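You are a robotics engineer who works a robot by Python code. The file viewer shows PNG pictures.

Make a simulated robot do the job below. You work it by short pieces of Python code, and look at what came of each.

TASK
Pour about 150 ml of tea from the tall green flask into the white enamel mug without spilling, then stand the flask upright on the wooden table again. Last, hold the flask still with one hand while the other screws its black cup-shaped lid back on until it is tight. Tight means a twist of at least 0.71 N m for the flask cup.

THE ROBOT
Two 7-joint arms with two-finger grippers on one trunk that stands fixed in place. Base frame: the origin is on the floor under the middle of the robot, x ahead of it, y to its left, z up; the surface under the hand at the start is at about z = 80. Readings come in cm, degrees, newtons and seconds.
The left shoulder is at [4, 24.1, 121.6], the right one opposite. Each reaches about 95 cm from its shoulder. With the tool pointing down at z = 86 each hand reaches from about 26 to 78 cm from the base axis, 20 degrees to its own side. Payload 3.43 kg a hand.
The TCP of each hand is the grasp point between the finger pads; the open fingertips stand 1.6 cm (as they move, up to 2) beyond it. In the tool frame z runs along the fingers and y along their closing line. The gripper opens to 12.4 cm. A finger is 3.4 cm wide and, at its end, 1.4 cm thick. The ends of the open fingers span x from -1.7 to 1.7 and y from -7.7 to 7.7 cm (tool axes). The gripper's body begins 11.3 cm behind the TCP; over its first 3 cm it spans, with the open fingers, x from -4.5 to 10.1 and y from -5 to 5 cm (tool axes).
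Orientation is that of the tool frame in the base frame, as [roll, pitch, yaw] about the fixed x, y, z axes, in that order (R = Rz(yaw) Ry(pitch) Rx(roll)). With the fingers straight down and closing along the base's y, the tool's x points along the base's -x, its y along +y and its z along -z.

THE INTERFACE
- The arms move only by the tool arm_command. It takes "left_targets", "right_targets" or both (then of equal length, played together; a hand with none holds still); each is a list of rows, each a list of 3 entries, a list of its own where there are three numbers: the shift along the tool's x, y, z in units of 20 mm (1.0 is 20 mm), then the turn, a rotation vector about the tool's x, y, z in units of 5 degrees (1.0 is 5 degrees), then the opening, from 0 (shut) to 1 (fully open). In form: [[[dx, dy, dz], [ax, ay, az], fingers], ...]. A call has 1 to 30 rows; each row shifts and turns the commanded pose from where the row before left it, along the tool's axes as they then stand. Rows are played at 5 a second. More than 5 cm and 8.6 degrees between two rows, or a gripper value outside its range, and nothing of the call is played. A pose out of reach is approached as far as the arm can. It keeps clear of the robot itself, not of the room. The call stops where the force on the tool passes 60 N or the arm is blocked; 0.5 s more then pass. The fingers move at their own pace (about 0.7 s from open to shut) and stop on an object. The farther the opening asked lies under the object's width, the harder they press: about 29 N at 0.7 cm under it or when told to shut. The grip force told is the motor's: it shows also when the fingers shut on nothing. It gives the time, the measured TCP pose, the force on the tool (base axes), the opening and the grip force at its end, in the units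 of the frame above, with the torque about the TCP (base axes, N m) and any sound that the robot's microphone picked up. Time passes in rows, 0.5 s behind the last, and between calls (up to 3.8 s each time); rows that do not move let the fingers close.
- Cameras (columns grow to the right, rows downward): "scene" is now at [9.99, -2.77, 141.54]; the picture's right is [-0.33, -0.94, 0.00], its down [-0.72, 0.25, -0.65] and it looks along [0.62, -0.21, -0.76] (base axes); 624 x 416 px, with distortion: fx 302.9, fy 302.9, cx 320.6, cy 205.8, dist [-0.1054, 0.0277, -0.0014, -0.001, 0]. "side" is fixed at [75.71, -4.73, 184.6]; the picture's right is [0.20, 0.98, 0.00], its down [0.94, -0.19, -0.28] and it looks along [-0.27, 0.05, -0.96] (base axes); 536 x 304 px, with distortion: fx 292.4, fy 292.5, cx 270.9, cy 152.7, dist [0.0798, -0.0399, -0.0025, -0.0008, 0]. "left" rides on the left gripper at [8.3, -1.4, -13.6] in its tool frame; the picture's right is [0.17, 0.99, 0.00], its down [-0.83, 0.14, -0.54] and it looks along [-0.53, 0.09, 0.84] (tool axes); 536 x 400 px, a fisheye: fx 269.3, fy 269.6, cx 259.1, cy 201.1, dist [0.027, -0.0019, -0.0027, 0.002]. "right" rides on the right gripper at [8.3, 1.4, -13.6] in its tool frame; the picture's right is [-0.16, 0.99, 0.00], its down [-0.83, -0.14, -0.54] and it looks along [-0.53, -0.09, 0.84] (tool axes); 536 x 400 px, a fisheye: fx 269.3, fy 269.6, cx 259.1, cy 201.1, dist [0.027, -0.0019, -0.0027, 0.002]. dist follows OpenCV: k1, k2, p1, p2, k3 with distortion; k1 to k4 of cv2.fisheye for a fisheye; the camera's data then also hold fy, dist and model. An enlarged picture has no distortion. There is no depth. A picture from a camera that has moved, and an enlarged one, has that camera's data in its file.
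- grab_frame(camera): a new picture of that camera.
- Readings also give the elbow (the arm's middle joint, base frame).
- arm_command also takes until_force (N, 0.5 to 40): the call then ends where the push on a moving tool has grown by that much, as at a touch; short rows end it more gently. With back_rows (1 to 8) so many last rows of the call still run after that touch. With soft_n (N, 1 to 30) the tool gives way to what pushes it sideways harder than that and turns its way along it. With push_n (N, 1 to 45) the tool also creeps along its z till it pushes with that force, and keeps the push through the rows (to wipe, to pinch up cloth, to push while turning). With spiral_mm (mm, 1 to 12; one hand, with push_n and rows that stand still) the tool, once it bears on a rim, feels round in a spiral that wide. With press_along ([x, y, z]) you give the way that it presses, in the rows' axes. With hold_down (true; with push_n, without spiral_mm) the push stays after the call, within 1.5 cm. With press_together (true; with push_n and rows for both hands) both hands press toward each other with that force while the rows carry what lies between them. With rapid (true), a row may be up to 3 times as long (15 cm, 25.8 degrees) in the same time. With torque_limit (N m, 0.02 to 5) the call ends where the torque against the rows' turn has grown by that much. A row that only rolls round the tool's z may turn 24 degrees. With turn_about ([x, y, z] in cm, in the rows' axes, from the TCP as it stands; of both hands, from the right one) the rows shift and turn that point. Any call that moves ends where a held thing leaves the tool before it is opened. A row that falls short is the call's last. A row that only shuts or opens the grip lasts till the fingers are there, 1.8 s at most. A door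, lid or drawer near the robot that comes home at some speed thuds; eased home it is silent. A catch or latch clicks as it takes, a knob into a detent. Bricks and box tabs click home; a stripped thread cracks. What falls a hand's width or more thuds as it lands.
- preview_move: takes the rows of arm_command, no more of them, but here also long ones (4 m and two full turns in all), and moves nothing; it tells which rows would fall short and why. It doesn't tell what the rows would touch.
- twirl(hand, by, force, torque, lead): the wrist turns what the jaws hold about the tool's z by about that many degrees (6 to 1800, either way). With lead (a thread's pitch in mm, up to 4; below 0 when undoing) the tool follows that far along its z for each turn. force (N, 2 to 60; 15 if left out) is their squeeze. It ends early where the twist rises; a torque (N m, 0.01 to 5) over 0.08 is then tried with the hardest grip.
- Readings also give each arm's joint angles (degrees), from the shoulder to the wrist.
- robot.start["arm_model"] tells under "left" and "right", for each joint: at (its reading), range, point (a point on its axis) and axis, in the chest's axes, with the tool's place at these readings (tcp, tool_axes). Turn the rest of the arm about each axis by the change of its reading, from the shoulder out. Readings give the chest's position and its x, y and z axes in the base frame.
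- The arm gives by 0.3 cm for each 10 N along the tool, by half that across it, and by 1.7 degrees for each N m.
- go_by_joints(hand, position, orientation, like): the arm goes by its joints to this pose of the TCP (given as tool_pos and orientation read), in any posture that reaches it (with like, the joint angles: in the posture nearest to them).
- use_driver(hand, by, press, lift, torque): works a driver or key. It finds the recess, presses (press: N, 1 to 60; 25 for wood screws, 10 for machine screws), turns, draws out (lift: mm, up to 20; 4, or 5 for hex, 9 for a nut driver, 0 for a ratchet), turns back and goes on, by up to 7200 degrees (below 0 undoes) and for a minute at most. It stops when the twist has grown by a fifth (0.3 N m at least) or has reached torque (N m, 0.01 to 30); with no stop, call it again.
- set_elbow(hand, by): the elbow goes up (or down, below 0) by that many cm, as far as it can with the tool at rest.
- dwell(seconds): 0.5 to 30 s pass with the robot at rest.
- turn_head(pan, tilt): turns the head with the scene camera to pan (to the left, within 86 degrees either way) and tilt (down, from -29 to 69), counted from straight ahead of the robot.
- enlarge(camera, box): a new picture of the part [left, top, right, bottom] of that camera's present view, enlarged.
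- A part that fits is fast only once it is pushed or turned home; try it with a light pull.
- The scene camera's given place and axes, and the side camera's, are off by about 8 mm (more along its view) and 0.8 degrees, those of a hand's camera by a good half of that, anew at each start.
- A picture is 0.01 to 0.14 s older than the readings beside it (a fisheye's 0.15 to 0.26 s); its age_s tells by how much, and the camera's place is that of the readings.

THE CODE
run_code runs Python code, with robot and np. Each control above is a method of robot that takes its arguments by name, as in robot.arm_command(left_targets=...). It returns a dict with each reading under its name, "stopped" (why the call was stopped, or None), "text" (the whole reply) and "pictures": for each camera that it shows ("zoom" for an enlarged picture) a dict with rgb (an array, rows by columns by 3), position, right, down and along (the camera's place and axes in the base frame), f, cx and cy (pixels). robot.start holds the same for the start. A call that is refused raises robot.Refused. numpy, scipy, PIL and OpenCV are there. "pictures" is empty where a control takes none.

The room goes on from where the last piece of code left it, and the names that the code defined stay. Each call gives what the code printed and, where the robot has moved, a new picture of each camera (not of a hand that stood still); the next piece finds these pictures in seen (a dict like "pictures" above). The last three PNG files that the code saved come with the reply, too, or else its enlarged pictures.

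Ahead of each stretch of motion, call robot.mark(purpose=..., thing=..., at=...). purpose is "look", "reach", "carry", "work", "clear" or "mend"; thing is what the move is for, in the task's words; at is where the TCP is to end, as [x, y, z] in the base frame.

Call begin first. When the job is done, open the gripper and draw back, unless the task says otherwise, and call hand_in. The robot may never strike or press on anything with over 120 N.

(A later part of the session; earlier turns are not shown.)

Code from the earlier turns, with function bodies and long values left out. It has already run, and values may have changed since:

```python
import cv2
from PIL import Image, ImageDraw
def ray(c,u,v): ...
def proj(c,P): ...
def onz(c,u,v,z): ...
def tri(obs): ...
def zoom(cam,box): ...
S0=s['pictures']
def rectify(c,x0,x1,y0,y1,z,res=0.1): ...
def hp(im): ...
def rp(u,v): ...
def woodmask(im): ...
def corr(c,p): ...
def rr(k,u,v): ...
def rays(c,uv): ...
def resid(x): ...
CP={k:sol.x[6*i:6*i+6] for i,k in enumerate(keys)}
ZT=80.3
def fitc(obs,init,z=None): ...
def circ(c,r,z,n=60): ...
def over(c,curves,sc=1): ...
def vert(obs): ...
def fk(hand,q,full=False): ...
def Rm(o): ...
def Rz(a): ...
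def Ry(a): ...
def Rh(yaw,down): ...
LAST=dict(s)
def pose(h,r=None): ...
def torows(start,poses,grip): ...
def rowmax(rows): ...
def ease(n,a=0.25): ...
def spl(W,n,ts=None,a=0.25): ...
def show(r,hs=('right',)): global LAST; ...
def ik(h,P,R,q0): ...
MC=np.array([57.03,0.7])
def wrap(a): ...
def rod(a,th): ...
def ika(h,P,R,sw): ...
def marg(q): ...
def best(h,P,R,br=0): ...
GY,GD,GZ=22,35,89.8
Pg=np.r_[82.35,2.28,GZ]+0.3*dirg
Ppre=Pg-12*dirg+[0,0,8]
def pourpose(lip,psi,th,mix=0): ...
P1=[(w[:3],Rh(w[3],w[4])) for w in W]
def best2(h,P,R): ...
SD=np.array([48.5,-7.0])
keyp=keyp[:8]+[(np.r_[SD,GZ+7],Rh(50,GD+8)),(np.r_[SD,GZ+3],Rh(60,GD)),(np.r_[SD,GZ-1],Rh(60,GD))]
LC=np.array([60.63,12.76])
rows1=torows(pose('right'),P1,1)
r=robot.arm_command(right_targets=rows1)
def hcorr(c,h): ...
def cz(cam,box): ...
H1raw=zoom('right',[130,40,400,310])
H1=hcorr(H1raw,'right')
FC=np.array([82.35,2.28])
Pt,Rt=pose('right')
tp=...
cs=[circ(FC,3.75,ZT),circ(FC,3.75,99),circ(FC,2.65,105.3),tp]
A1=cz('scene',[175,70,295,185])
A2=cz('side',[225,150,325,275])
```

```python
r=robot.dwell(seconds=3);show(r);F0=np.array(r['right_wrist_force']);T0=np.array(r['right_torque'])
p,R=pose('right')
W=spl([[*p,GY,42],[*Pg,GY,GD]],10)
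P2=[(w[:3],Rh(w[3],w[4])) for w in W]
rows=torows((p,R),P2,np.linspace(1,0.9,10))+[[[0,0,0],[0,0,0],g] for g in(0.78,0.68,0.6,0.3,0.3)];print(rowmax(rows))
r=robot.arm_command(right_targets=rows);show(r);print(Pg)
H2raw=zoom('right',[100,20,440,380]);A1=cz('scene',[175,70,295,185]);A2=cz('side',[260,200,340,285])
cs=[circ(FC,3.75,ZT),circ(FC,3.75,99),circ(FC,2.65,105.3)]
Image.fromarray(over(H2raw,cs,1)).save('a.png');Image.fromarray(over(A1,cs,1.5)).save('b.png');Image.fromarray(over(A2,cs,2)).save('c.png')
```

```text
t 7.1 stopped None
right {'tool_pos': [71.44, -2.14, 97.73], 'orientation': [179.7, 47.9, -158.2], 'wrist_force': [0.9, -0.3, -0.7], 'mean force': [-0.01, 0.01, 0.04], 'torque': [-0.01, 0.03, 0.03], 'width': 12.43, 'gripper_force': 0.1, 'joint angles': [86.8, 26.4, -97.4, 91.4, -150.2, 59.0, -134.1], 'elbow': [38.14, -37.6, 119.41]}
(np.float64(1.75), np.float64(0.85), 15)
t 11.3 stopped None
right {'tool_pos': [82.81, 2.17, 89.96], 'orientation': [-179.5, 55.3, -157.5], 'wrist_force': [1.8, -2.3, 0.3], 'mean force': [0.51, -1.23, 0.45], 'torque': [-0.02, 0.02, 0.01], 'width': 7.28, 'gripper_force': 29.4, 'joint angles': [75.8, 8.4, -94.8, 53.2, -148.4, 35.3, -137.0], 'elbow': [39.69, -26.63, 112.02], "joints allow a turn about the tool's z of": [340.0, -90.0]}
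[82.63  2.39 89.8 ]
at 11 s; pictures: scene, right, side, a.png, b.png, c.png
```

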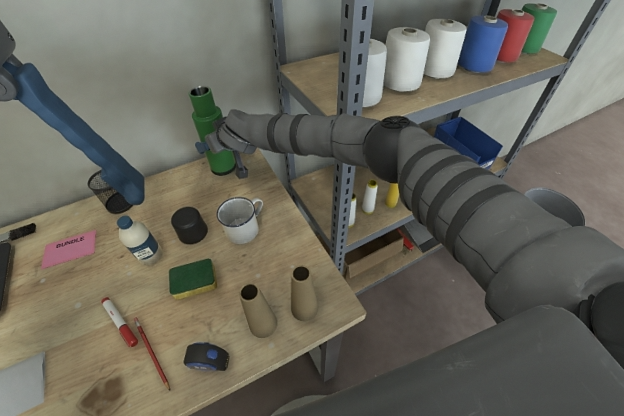

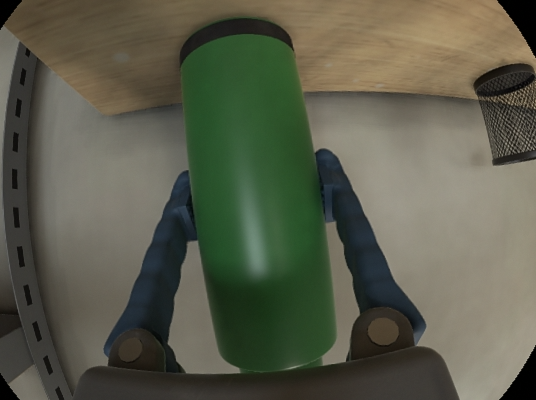

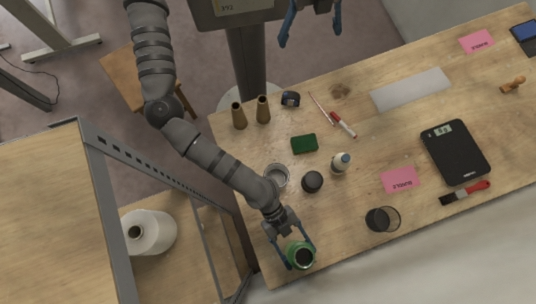

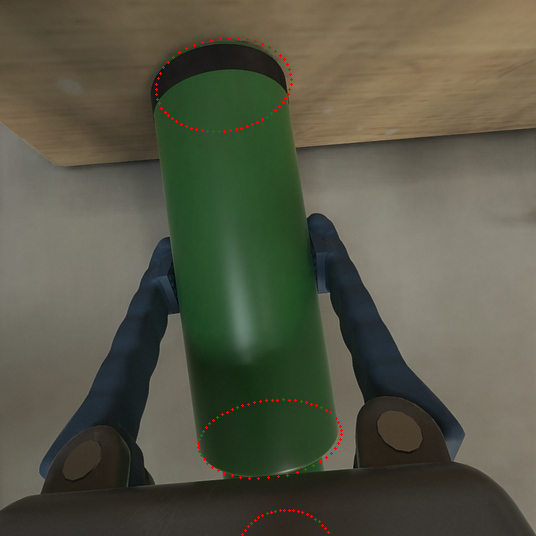

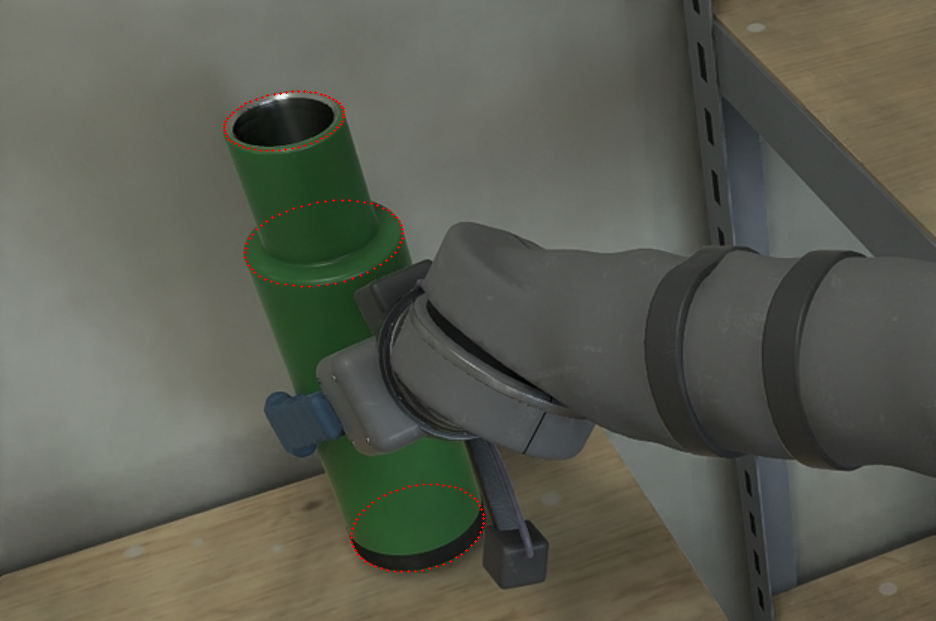

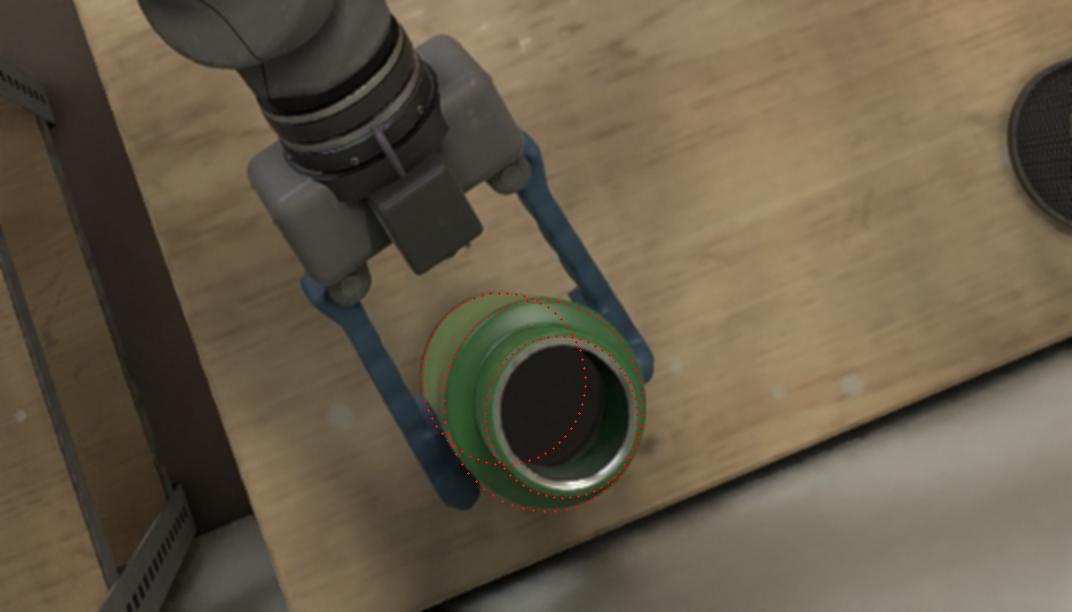

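```python
PG,RG=pose('right')
GDm=34.7
# flask frame: origin at bottom centre, z up, x = pour side
R_ft=Ry(90+GDm); t_ft=np.array([0.38,0,PG[2]-ZT]); FH=25.05
def from_flask(b,Rf): return np.array(b)+Rf@t_ft,Rf@R_ft
def to_flask(P,R): Rf=R@R_ft.T; return P-Rf@t_ft,Rf
LIP=np.array([2.35,0,FH])
def lippose(lip,psi,th): Rf=Rz(psi)@Ry(th); return from_flask(np.array(lip)-Rf@LIP,Rf)
FP=np.vstack([circ([0,0],3.75,z,24) for z in np.linspace(0,18.9,20)]+[circ([0,0],2.65,z,24) for z in np.linspace(19.7,FH,10)])
gx=np.linspace(0,1,6)
def boxp(x,y,z): return np.array([[x[0]+a*(x[1]-x[0]),y[0]+b*(y[1]-y[0]),z[0]+c*(z[1]-z[0])] for a in gx for b in gx for c in gx])
HP=np.vstack([boxp((-1.7,1.7),(-5.5,5.5),(-11,2)),boxp((-4.5,2.5),(-5,5),(-16,-11.3)),boxp((2.5,10.1),(-0.5,3.3),(-16.5,-12)),boxp((-5,5),(-5,5),(-28,-16))])
OBS={'mug':(MC,4.45,88.1),'handle':(np.array([60.5,-4.3]),2,87.7),'lid':(LC,3.8,86.6),'bottle':(np.array([56.7,23.1]),3.1,94.2),'sponge':(np.array([46.4,13.2]),5.8,83.2),'cone1':(np.array([32.4,.7]),2.9,95.8),'cone2':(np.array([33,-8.3]),2.9,95.8),'tape':(np.array([28.5,11.5]),4.5,87),'post':(np.array([58.5,-28]),2.5,170),'table':(np.array([60,0]),100,ZT)}
def clear(poses,hand=True):
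    out={}
    for i,(P,R) in enumerate(poses):
        b,Rf=to_flask(P,R);X=np.vstack([FP@Rf.T+b,HP@R.T+P])
        for k,(c,rr_,zt) in OBS.items():
            a=np.linalg.norm(X[:,:2]-c,axis=1)-rr_;z=X[:,2]-zt
            d=np.where((a<0)&(z<0),np.maximum(a,z),np.hypot(np.maximum(a,0),np.maximum(z,0))).min()
            if k not in out or d<out[k][0]: out[k]=(round(float(d),1),i)
    return out
PSI=-35
Pe,Re=lippose([*MC,107],PSI,45)
W=spl([[*PG,22.1,0],[81,2.2,96.5,21,3],[72,2.3,102,11,15],[59,4,102.5,-12,30],[*Pe,PSI,45]],28,ts=[0,0.17,0.42,0.7,1])
P3=[(w[:3],Rz(w[3])@Ry(w[4])@R_ft) for w in W]
rows=torows((PG,RG),P3,0.3);print(Pe,rowmax(rows));print(clear(P3[3:]))
print(robot.preview_move(right_targets=rows)['text'])
# volume held at tilt th
zz,xx=np.meshgrid(np.arange(0.41,FH,0.02),np.arange(-3.495,3.5,0.01),indexing='ij')
def vol(th,ri=3.35):
    rad=np.interp(zz,[0,18.7,19.6,FH],[ri,ri,2.25,2.25]);wd=2*np.sqrt(np.maximum(rad**2-xx**2,0));t=np.radians(th)
    return (wd*((zz-FH)*np.cos(t)-(xx-2.25)*np.sin(t)<0)).sum()*0.0002
print([(t,round(vol(t))) for t in(50,60,65,70,74,76,78,80,82,84,86,88,90)])
```

```text
[46.97  7.74 97.51] (np.float64(2.15), np.float64(4.64), 28)
{'mug': (4.2, 13), 'handle': (5.8, 12), 'lid': (6.8, 13), 'bottle': (9.5, 21), 'sponge': (5.1, 24), 'cone1': (7.5, 23), 'cone2': (12.8, 24), 'tape': (7.4, 24), 'post': (13.6, 0), 'table': (3.1, 0)}
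every row is in reach
[(50, 711), (60, 679), (65, 650), (70, 606), (74, 549), (76, 508), (78, 454), (80, 390), (82, 322), (84, 254), (86, 188), (88, 125), (90, 70)]
at 11 s; pictures: scene, side
```

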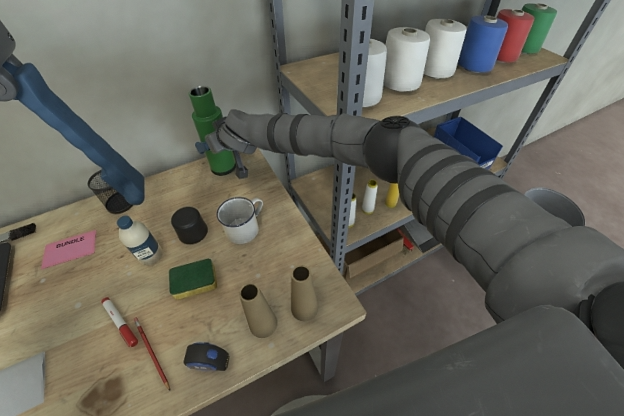

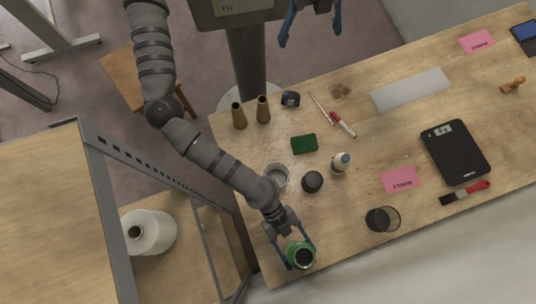

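```python
robot.mark(purpose='carry',thing='tall green flask to the white enamel mug',at=Pe.round(1).tolist())
r=robot.arm_command(right_targets=rows);show(r)
def weigh(t=3,h='right'):
    global LAST
    r=robot.dwell(seconds=t);LAST={**LAST,**r};return np.array(r[h+'_mean force'])
Wt0=weigh(6);print(Wt0,LAST['right_torque']);print(LAST['text'])
def fstate():
    b,Rf=to_flask(*pose('right'));ax=Rf[:,2]
    return b+Rf@LIP,np.degrees(np.arctan2(ax[1],ax[0])),np.degrees(np.arccos(ax[2]))
def fcurves():
    b,Rf=to_flask(*pose('right'));return [circ([0,0],r_,z)@Rf.T+b for r_,z in[(3.75,0),(3.75,18.7),(2.65,25.0)]]
print(fstate())
H3raw=zoom('right',[100,20,440,380]);A1=cz('scene',[120,110,310,290]);A2=cz('side',[240,110,350,205])
Image.fromarray(np.hstack([H2raw['rgb'],H3raw['rgb']])).save('a.png');Image.fromarray(over(A1,fcurves(),1.5)).save('b.png');Image.fromarray(over(A2,fcurves(),2)).save('c.png')
```

```text
t 17.3 stopped None
right {'tool_pos': [46.99, 7.95, 97.53], 'orientation': [-179.9, 10.1, 144.9], 'wrist_force': [0.2, -0.1, -7.4], 'torque': [-0.02, -0.06, -0.01], 'width': 7.28, 'gripper_force': 28.9, 'joint angles': [94.0, 2.9, -94.2, 93.8, -131.0, 111.9, -90.7], 'elbow': [40.93, -22.84, 123.8], "joints allow a turn about the tool's z of": [280.0, -90.0]}
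[ 0.06 -0.04 -6.64] [-0.07, -0.09, 0.01]
time_s: 23.3
left_tool_pos: [31.18, 13.29, 123.58]
left_orientation: [-179.9, -0.1, -177.2]
left_wrist_force: [-0.2, -0.6, 0.3]
left_mean force: [0.04, 0.02, -0.02]
left_torque: [-0.02, 0.02, 0.0]
left_width: 12.4
left_gripper_force: 0.1
left_joint angles: [119.2, 39.1, -72.8, 121.8, -99.9, 133.7, -134.7]
left_elbow: [29.66, 44.66, 137.11]
right_tool_pos: [46.99, 7.93, 97.51]
right_orientation: [-179.9, 10.0, 144.9]
right_wrist_force: [0.6, -0.2, -6.5]
right_mean force: [0.06, -0.04, -6.64]
right_torque: [-0.07, -0.09, 0.01]
right_width: 7.28
right_gripper_force: 28.7
right_joint angles: [93.9, 2.9, -94.2, 93.8, -131.0, 111.9, -90.7]
right_elbow: [40.93, -22.84, 123.8]
chest position: [0.04, 0.08, 121.55]
chest axes: [[1.0, 0.0, -0.0002], [0.0, 1.0, 0.0], [0.0002, 0.0, 1.0]]
head pan, tilt: [-19.1, 49.3]
(array([ 57.08,   0.85, 106.93]), np.float64(-35.01991007816264), np.float64(45.300068829866575))
at 23 s; pictures: scene, right, side, a.png, b.png, c.png
```

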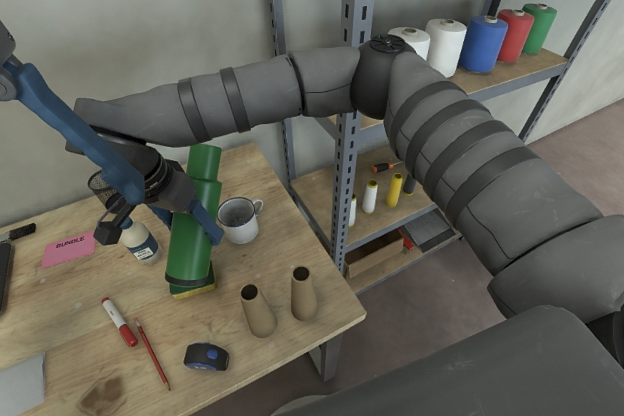

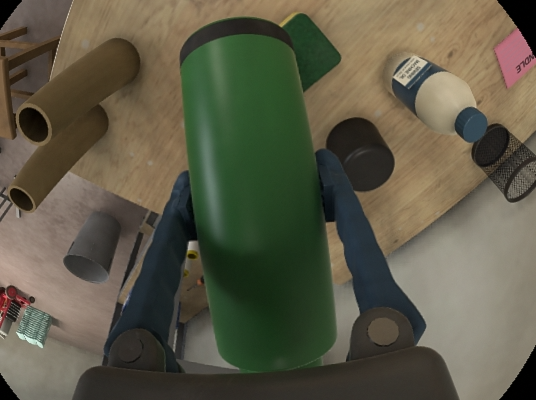

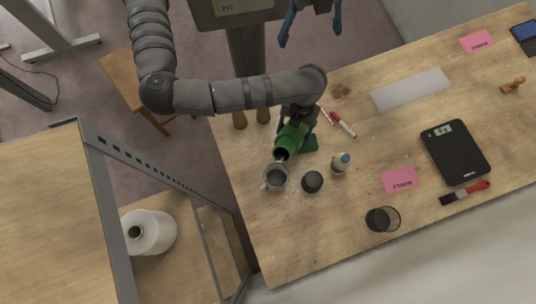

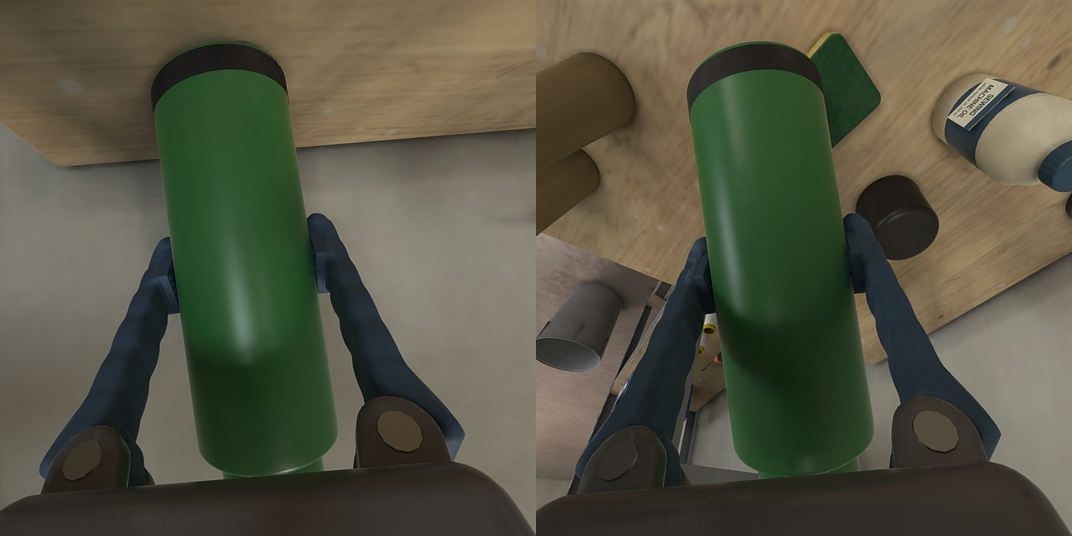

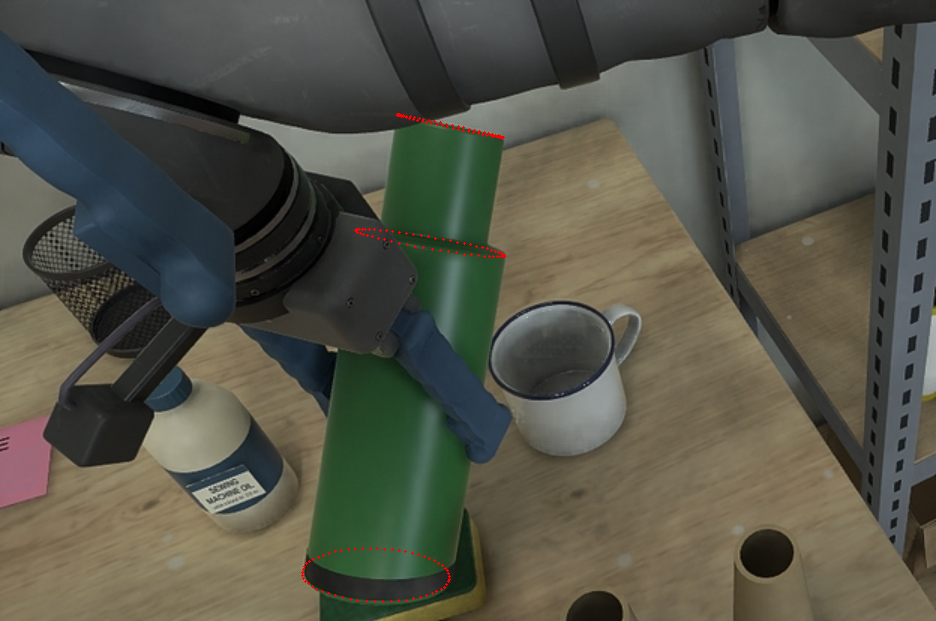

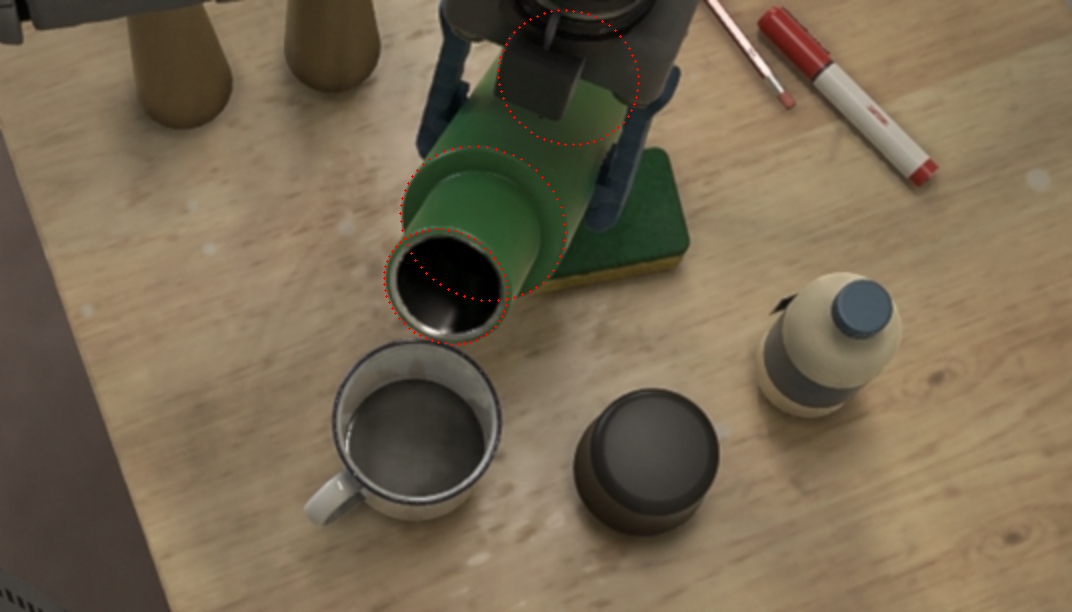

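```python
dp=Rz(PSI)[:2,0];LXY=MC-0.5*dp
def lipz(th): return float(np.interp(th,[45,60,70,76,80,83,86,90],[107,99.8,95.2,92.6,91.0,90.2,89.9,89.7]))
for th in(50,60,70,76,80,83,86,90):
    c=clear([lippose([*LXY,lipz(th)],PSI,th)]);print(th,{k:v[0] for k,v in c.items()})
ths=45.3+(74-45.3)*ease(18,0.35)
l0,_,_=fstate()
P4=[lippose([*(l0[:2]+(LXY-l0[:2])*e),lipz(t)],PSI,t) for t,e in zip(ths,ease(18,0.35))]
rows=torows(pose('right'),P4,0.3);print(rowmax(rows))
print(robot.preview_move(right_targets=torows(pose('right'),P4+[lippose([*LXY,lipz(t)],PSI,t) for t in(80,85,91)],0.3))['text'])
```

```text
50 {'mug': 8.7, 'handle': 14.4, 'lid': 10.0, 'bottle': 9.6, 'sponge': 4.2, 'cone1': 7.1, 'cone2': 12.8, 'tape': 5.7, 'post': 25.2, 'table': 7.1}
60 {'mug': 6.8, 'handle': 11.9, 'lid': 9.1, 'bottle': 9.6, 'sponge': 3.1, 'cone1': 6.4, 'cone2': 12.8, 'tape': 3.5, 'post': 25.1, 'table': 5.8}
70 {'mug': 3.9, 'handle': 8.5, 'lid': 8.4, 'bottle': 9.6, 'sponge': 3.0, 'cone1': 6.1, 'cone2': 12.8, 'tape': 2.1, 'post': 25.0, 'table': 5.0}
76 {'mug': 2.4, 'handle': 6.4, 'lid': 7.2, 'bottle': 9.6, 'sponge': 2.9, 'cone1': 5.9, 'cone2': 12.8, 'tape': 1.7, 'post': 23.4, 'table': 4.9}
80 {'mug': 1.9, 'handle': 5.3, 'lid': 6.5, 'bottle': 9.6, 'sponge': 2.9, 'cone1': 5.9, 'cone2': 12.8, 'tape': 1.5, 'post': 22.3, 'table': 5.0}
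83 {'mug': 1.3, 'handle': 4.9, 'lid': 6.3, 'bottle': 9.6, 'sponge': 3.2, 'cone1': 5.9, 'cone2': 12.8, 'tape': 1.6, 'post': 21.5, 'table': 5.5}
86 {'mug': 1.2, 'handle': 4.8, 'lid': 6.3, 'bottle': 9.6, 'sponge': 3.9, 'cone1': 5.9, 'cone2': 12.8, 'tape': 2.0, 'post': 20.7, 'table': 6.5}
90 {'mug': 1.3, 'handle': 4.7, 'lid': 6.4, 'bottle': 9.6, 'sponge': 5.1, 'cone1': 5.9, 'cone2': 12.8, 'tape': 3.0, 'post': 19.7, 'table': 8.0}
(np.float64(0.61), np.float64(2.14), 18)
every row is in reach
at 23 s; pictures: scene, side
```

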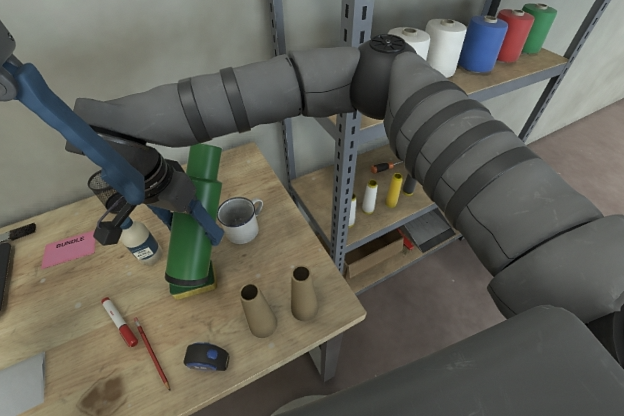

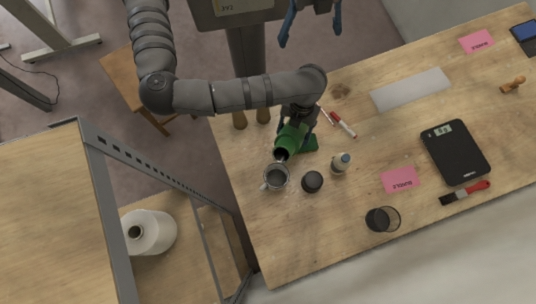

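```python
robot.mark(purpose='work',thing='pour tea from the tall green flask into the white enamel mug',at=lippose([*LXY,lipz(86)],PSI,86)[0].round(1).tolist())
r=robot.arm_command(right_targets=rows);show(r)
print(weigh(4),LAST['right_torque'],fstate())
def look_mug():
    global A1,A2
    A1=cz('scene',[195,180,285,255]);A2=cz('side',[255,150,305,195])
    Image.fromarray(cv2.resize(A1['rgb'],None,fx=1.5,fy=1.5)).save('b.png');Image.fromarray(over(A2,fcurves(),1.5)).save('c.png')
look_mug()
```

```text
t 27.1 stopped None
right {'tool_pos': [44.26, 9.82, 91.26], 'orientation': [179.8, -18.4, 145.2], 'wrist_force': [0.2, -0.1, -6.8], 'torque': [-0.06, -0.03, 0.01], 'width': 7.28, 'gripper_force': 28.9, 'joint angles': [77.0, 8.3, -84.3, 85.9, -118.5, 103.7, -101.0], 'elbow': [39.79, -26.09, 113.68], "joints allow a turn about the tool's z of": [290.0, -70.0]}
[-0.01  0.17 -6.53] [-0.02, -0.02, 0.02] (array([56.76,  1.14, 93.56]), np.float64(-34.85928178044447), np.float64(73.8000490597444))
at 31 s; pictures: scene, right, side, b.png, c.png
```

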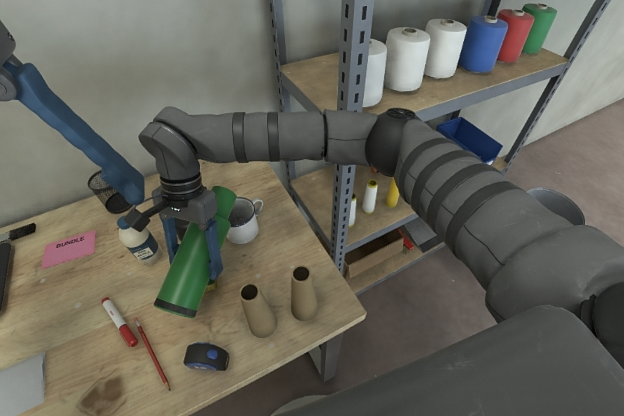

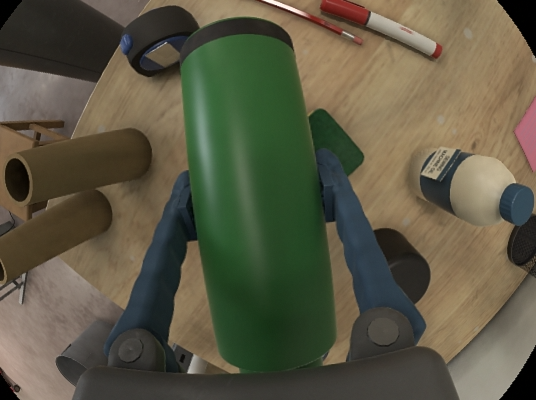

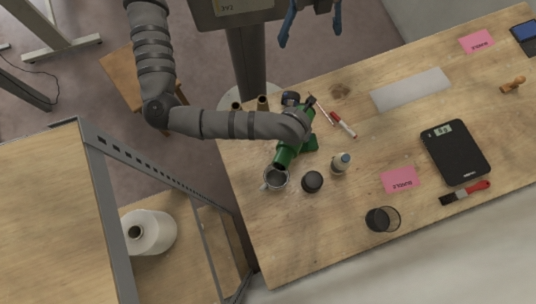

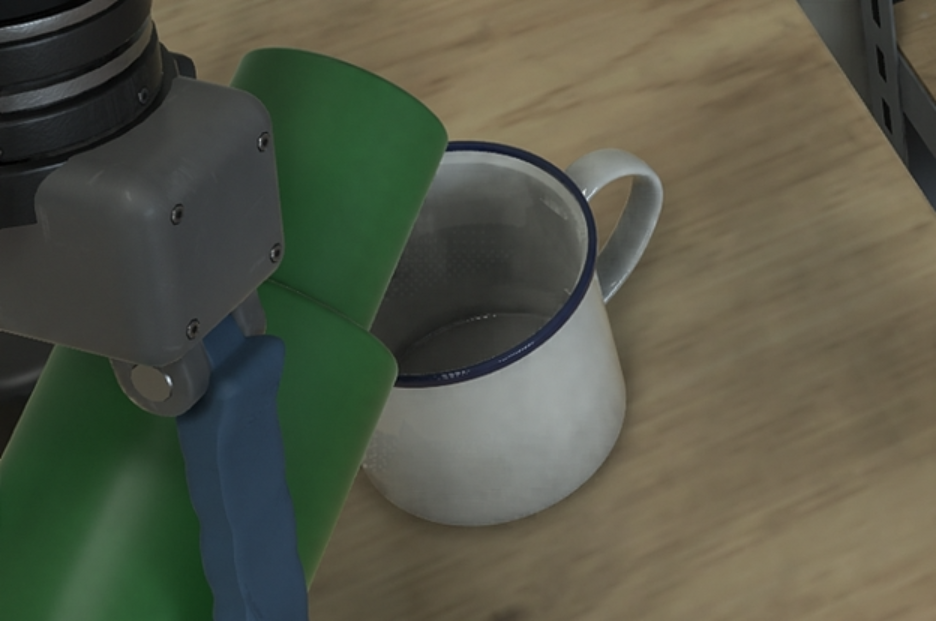

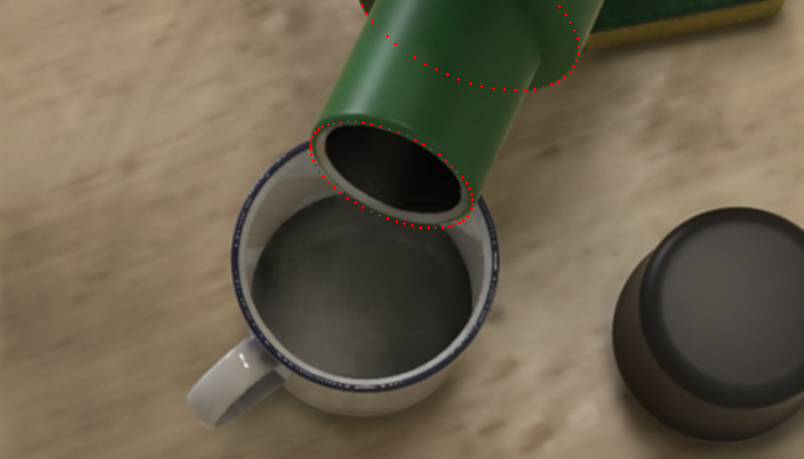

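```python
def tilt_to(th1,n,hold=0):
    l0,ps0,th0=fstate();E=ease(n,0.35)
    PP=[]
    for e in E:
        t=th0+(th1-th0)*e
        PP.append(lippose([*(l0[:2]+(LXY-l0[:2])*e),lipz(t)+(l0[2]-lipz(th0))*(1-e)],PSI,t))
    rows=torows(pose('right'),PP,0.3)+[[[0,0,0],[0,0,0],0.3]]*hold
    r=robot.arm_command(right_targets=rows);show(r);print(fstate())
tilt_to(80,12)
print(weigh(2),fstate())
look_mug()
```

```text
t 33.8 stopped None
right {'tool_pos': [43.81, 9.82, 90.3], 'orientation': [-179.6, -24.8, 144.9], 'wrist_force': [0.0, 0.2, -6.9], 'torque': [-0.01, -0.02, 0.03], 'width': 7.28, 'gripper_force': 29.1, 'joint angles': [74.3, 9.0, -82.8, 82.8, -114.5, 103.1, -105.1], 'elbow': [39.19, -26.88, 111.86], "joints allow a turn about the tool's z of": [300.0, -70.0]}
(array([56.52,  0.95, 91.01]), np.float64(-34.86884792046057), np.float64(80.10073246291725))
[ 0.12  0.07 -6.76] (array([56.52,  0.96, 91.01]), np.float64(-34.82658227443225), np.float64(80.00041246923212))
at 36 s; pictures: scene, right, side, b.png, c.png
```

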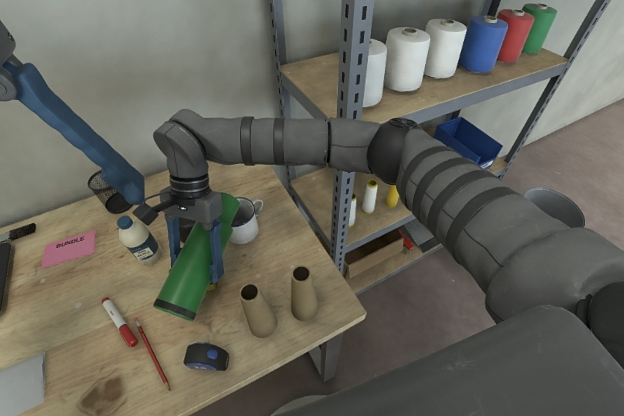

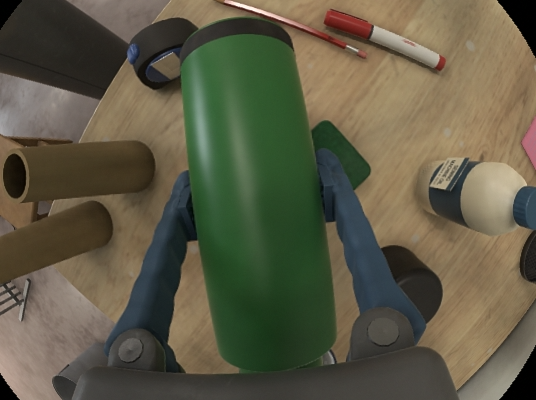

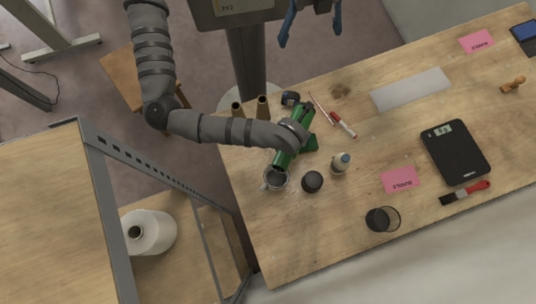

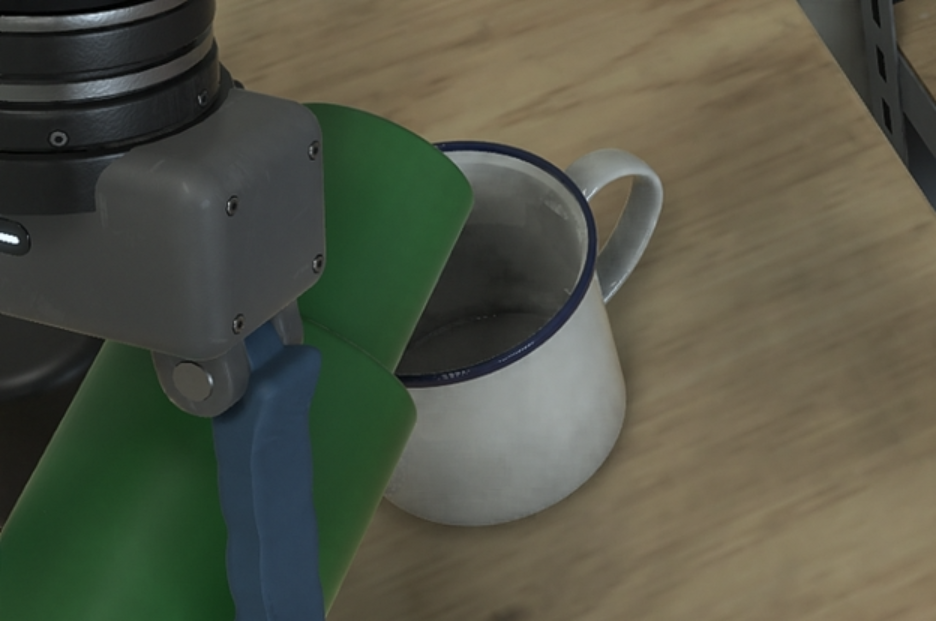

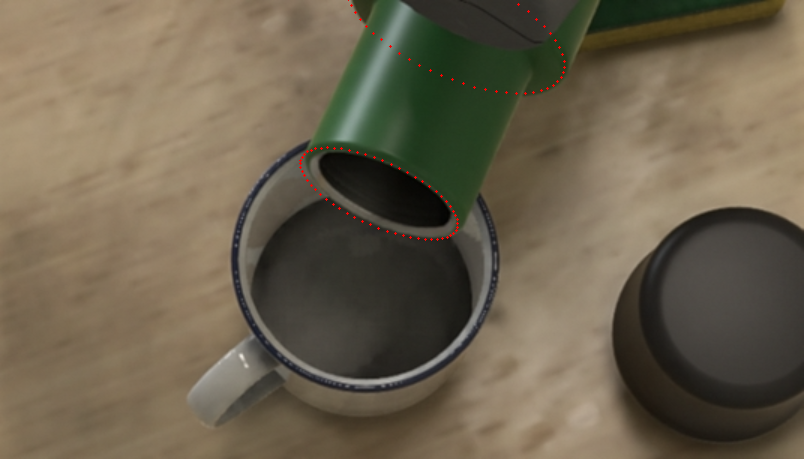

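```python
EMPTY=(A1,A2)
print(weigh(8))
tilt_to(83.5,10)
print(weigh(2),fstate())
look_mug()
```

```text
[ 0.01 -0.04 -6.65]
t 46.0 stopped None
right {'tool_pos': [43.91, 9.83, 90.24], 'orientation': [179.7, -28.4, 145.0], 'wrist_force': [-0.2, -0.2, -7.2], 'torque': [0.01, 0.01, -0.02], 'width': 7.28, 'gripper_force': 28.9, 'joint angles': [72.8, 9.6, -81.5, 81.1, -112.1, 102.5, -107.5], 'elbow': [39.02, -27.28, 111.28], "joints allow a turn about the tool's z of": [300.0, -60.0]}
(array([56.6 ,  0.9 , 89.97]), np.float64(-35.171820836126486), np.float64(83.7003956891702))
[-0.02 -0.01 -6.49] (array([56.57,  0.93, 89.99]), np.float64(-35.22909376522026), np.float64(83.70070344595511))
at 48 s; pictures: scene, right, side, b.png, c.png
```

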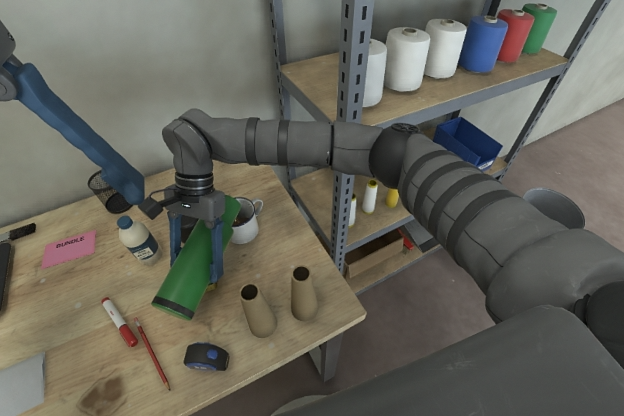

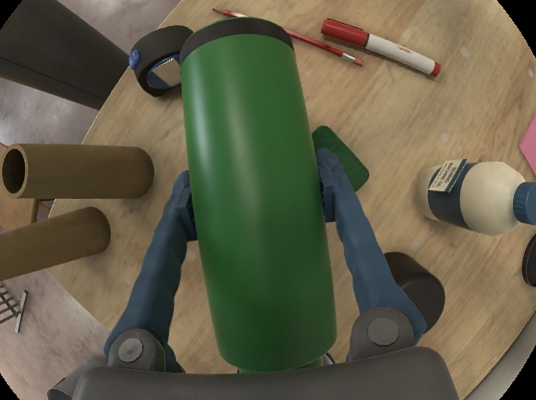

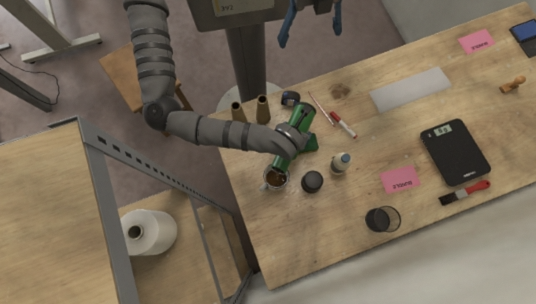

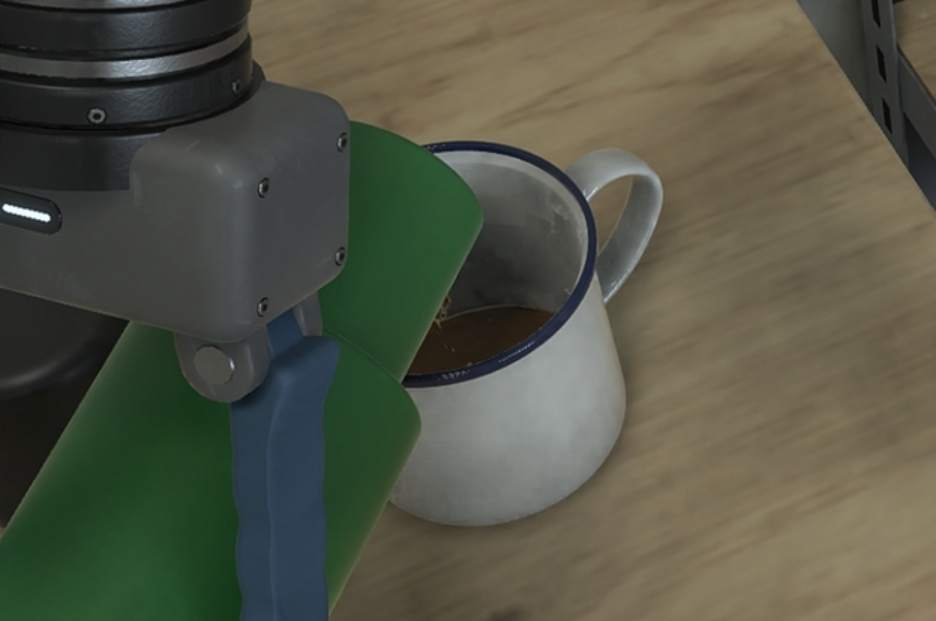

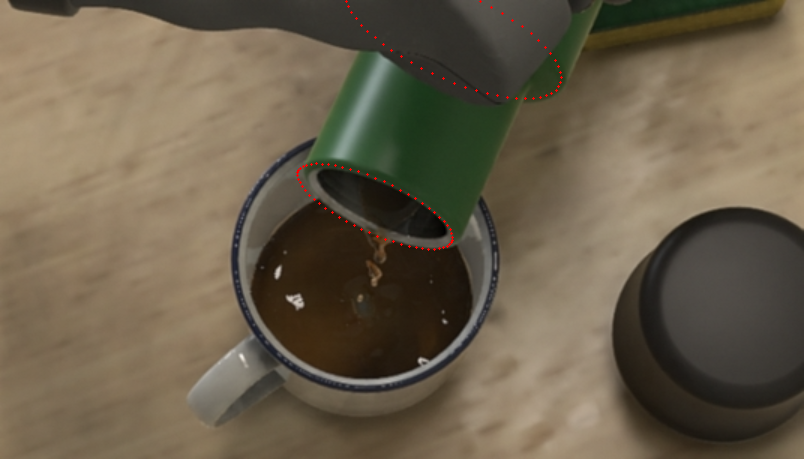

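```python
def wallz(c,u,v,rad=3.92):
    o,d=ray(c,u,v);oc=o[:2]-MC;a=d[:2]@d[:2];b=oc@d[:2];t=(-b+np.sqrt(b*b-a*(oc@oc-rad**2)))/a;return (o+t*d)[2]
def level(c):
    im=cv2.GaussianBlur(c['rgb'].astype(float),(0,0),0.8);br=(im[...,0]-im[...,2])/(im[...,0]+im[...,2]+10);out=[]
    for u in range(325,356,3):
        col=br[125:235,u];i=np.argmax(np.convolve(col>0.2,np.ones(4),'valid')==4)
        out.append(wallz(c,u,125+i-0.5))
    return float(np.median(out))
print('floor',wallz(EMPTY[0],500/1.5,314/1.5),'now',level(A1))
tilt_to(86.3,10)
for i in range(3):
    w_=weigh(2);look_mug();print(LAST['time_s'],w_,round((6.635+w_[2])/0.00981),round(level(A1),2),fstate())
```

```text
floor 80.31397922808841 now 80.28256727655673
t 54.2 stopped None
right {'tool_pos': [43.94, 9.95, 91.01], 'orientation': [-179.6, -30.9, 144.6], 'wrist_force': [0.6, 0.2, -5.7], 'torque': [0.02, 0.03, -0.01], 'width': 7.28, 'gripper_force': 28.8, 'joint angles': [73.0, 9.3, -81.0, 79.2, -110.0, 103.7, -109.5], 'elbow': [39.03, -26.65, 111.03], "joints allow a turn about the tool's z of": [300.0, -60.0]}
(array([56.59,  1.02, 90.06]), np.float64(-35.171787887117375), np.float64(86.20068354479837))
56.3 [-0.13 -0.06 -5.97] 68 81.96 (array([56.57,  1.03, 90.07]), np.float64(-35.171787887117375), np.float64(86.20068354479837))
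59.1 [-0.17 -0.23 -5.61] 104 82.22 (array([56.57,  1.03, 90.08]), np.float64(-35.171787887117375), np.float64(86.20068354479837))
61.9 [-0.01 -0.05 -5.39] 127 82.43 (array([56.57,  1.03, 90.08]), np.float64(-35.171787887117375), np.float64(86.20068354479837))
at 62 s; pictures: scene, right, side, b.png, c.png
```

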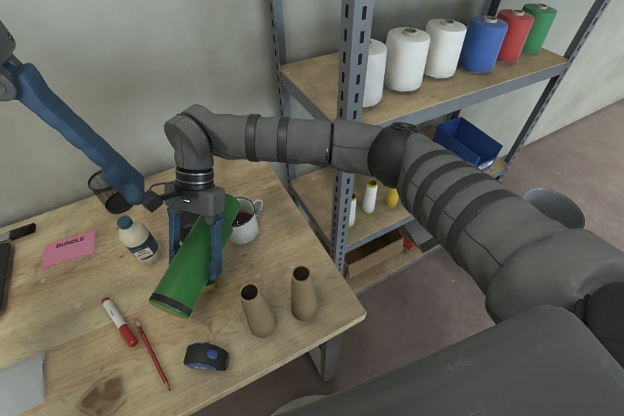

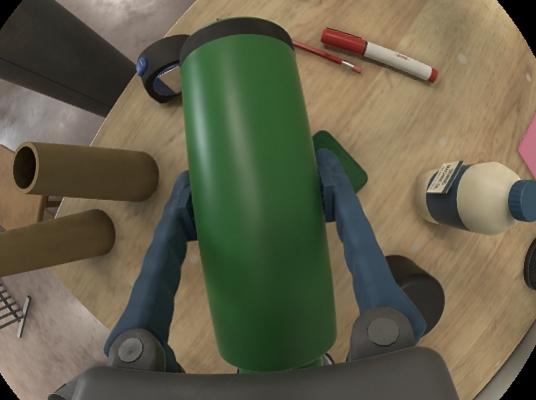

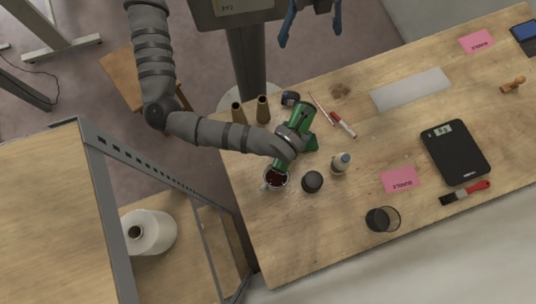

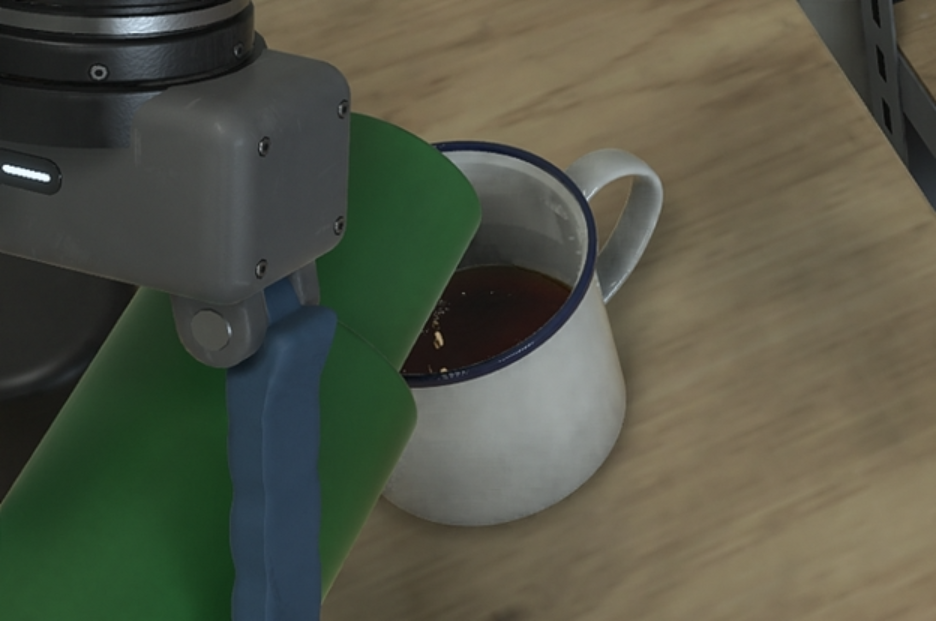

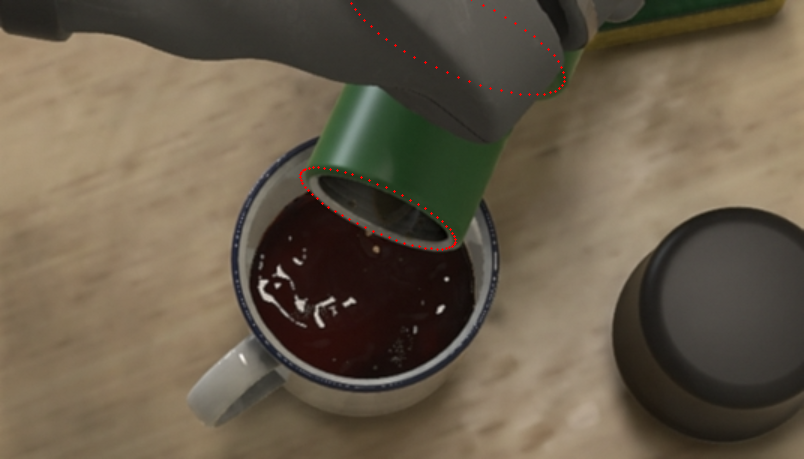

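```python
def level(c):
    im=cv2.GaussianBlur(c['rgb'].astype(float),(0,0),0.8)[...,2];out=[]
    for u in range(325,356,3):
        col=im[140:215,u];g=np.diff(col);i=np.argmin(g);out.append(wallz(c,u,140+i+0.5))
    return float(np.median(out))
print(level(A1))
for i in range(2):
    w_=weigh(4);look_mug();print(LAST['time_s'],w_,round((6.635+w_[2])/0.00981),round(level(A1),2),round((level(A1)-80.31)*48.3))
    if (level(A1)-80.31)*48.3>140: break
```

```text
82.78593624837328
70.0 [-0.05  0.04 -5.42] 124 83.01 130
74.0 [ 0.01  0.07 -5.45] 121 83.02 131
at 74 s; pictures: scene, side, b.png, c.png
```

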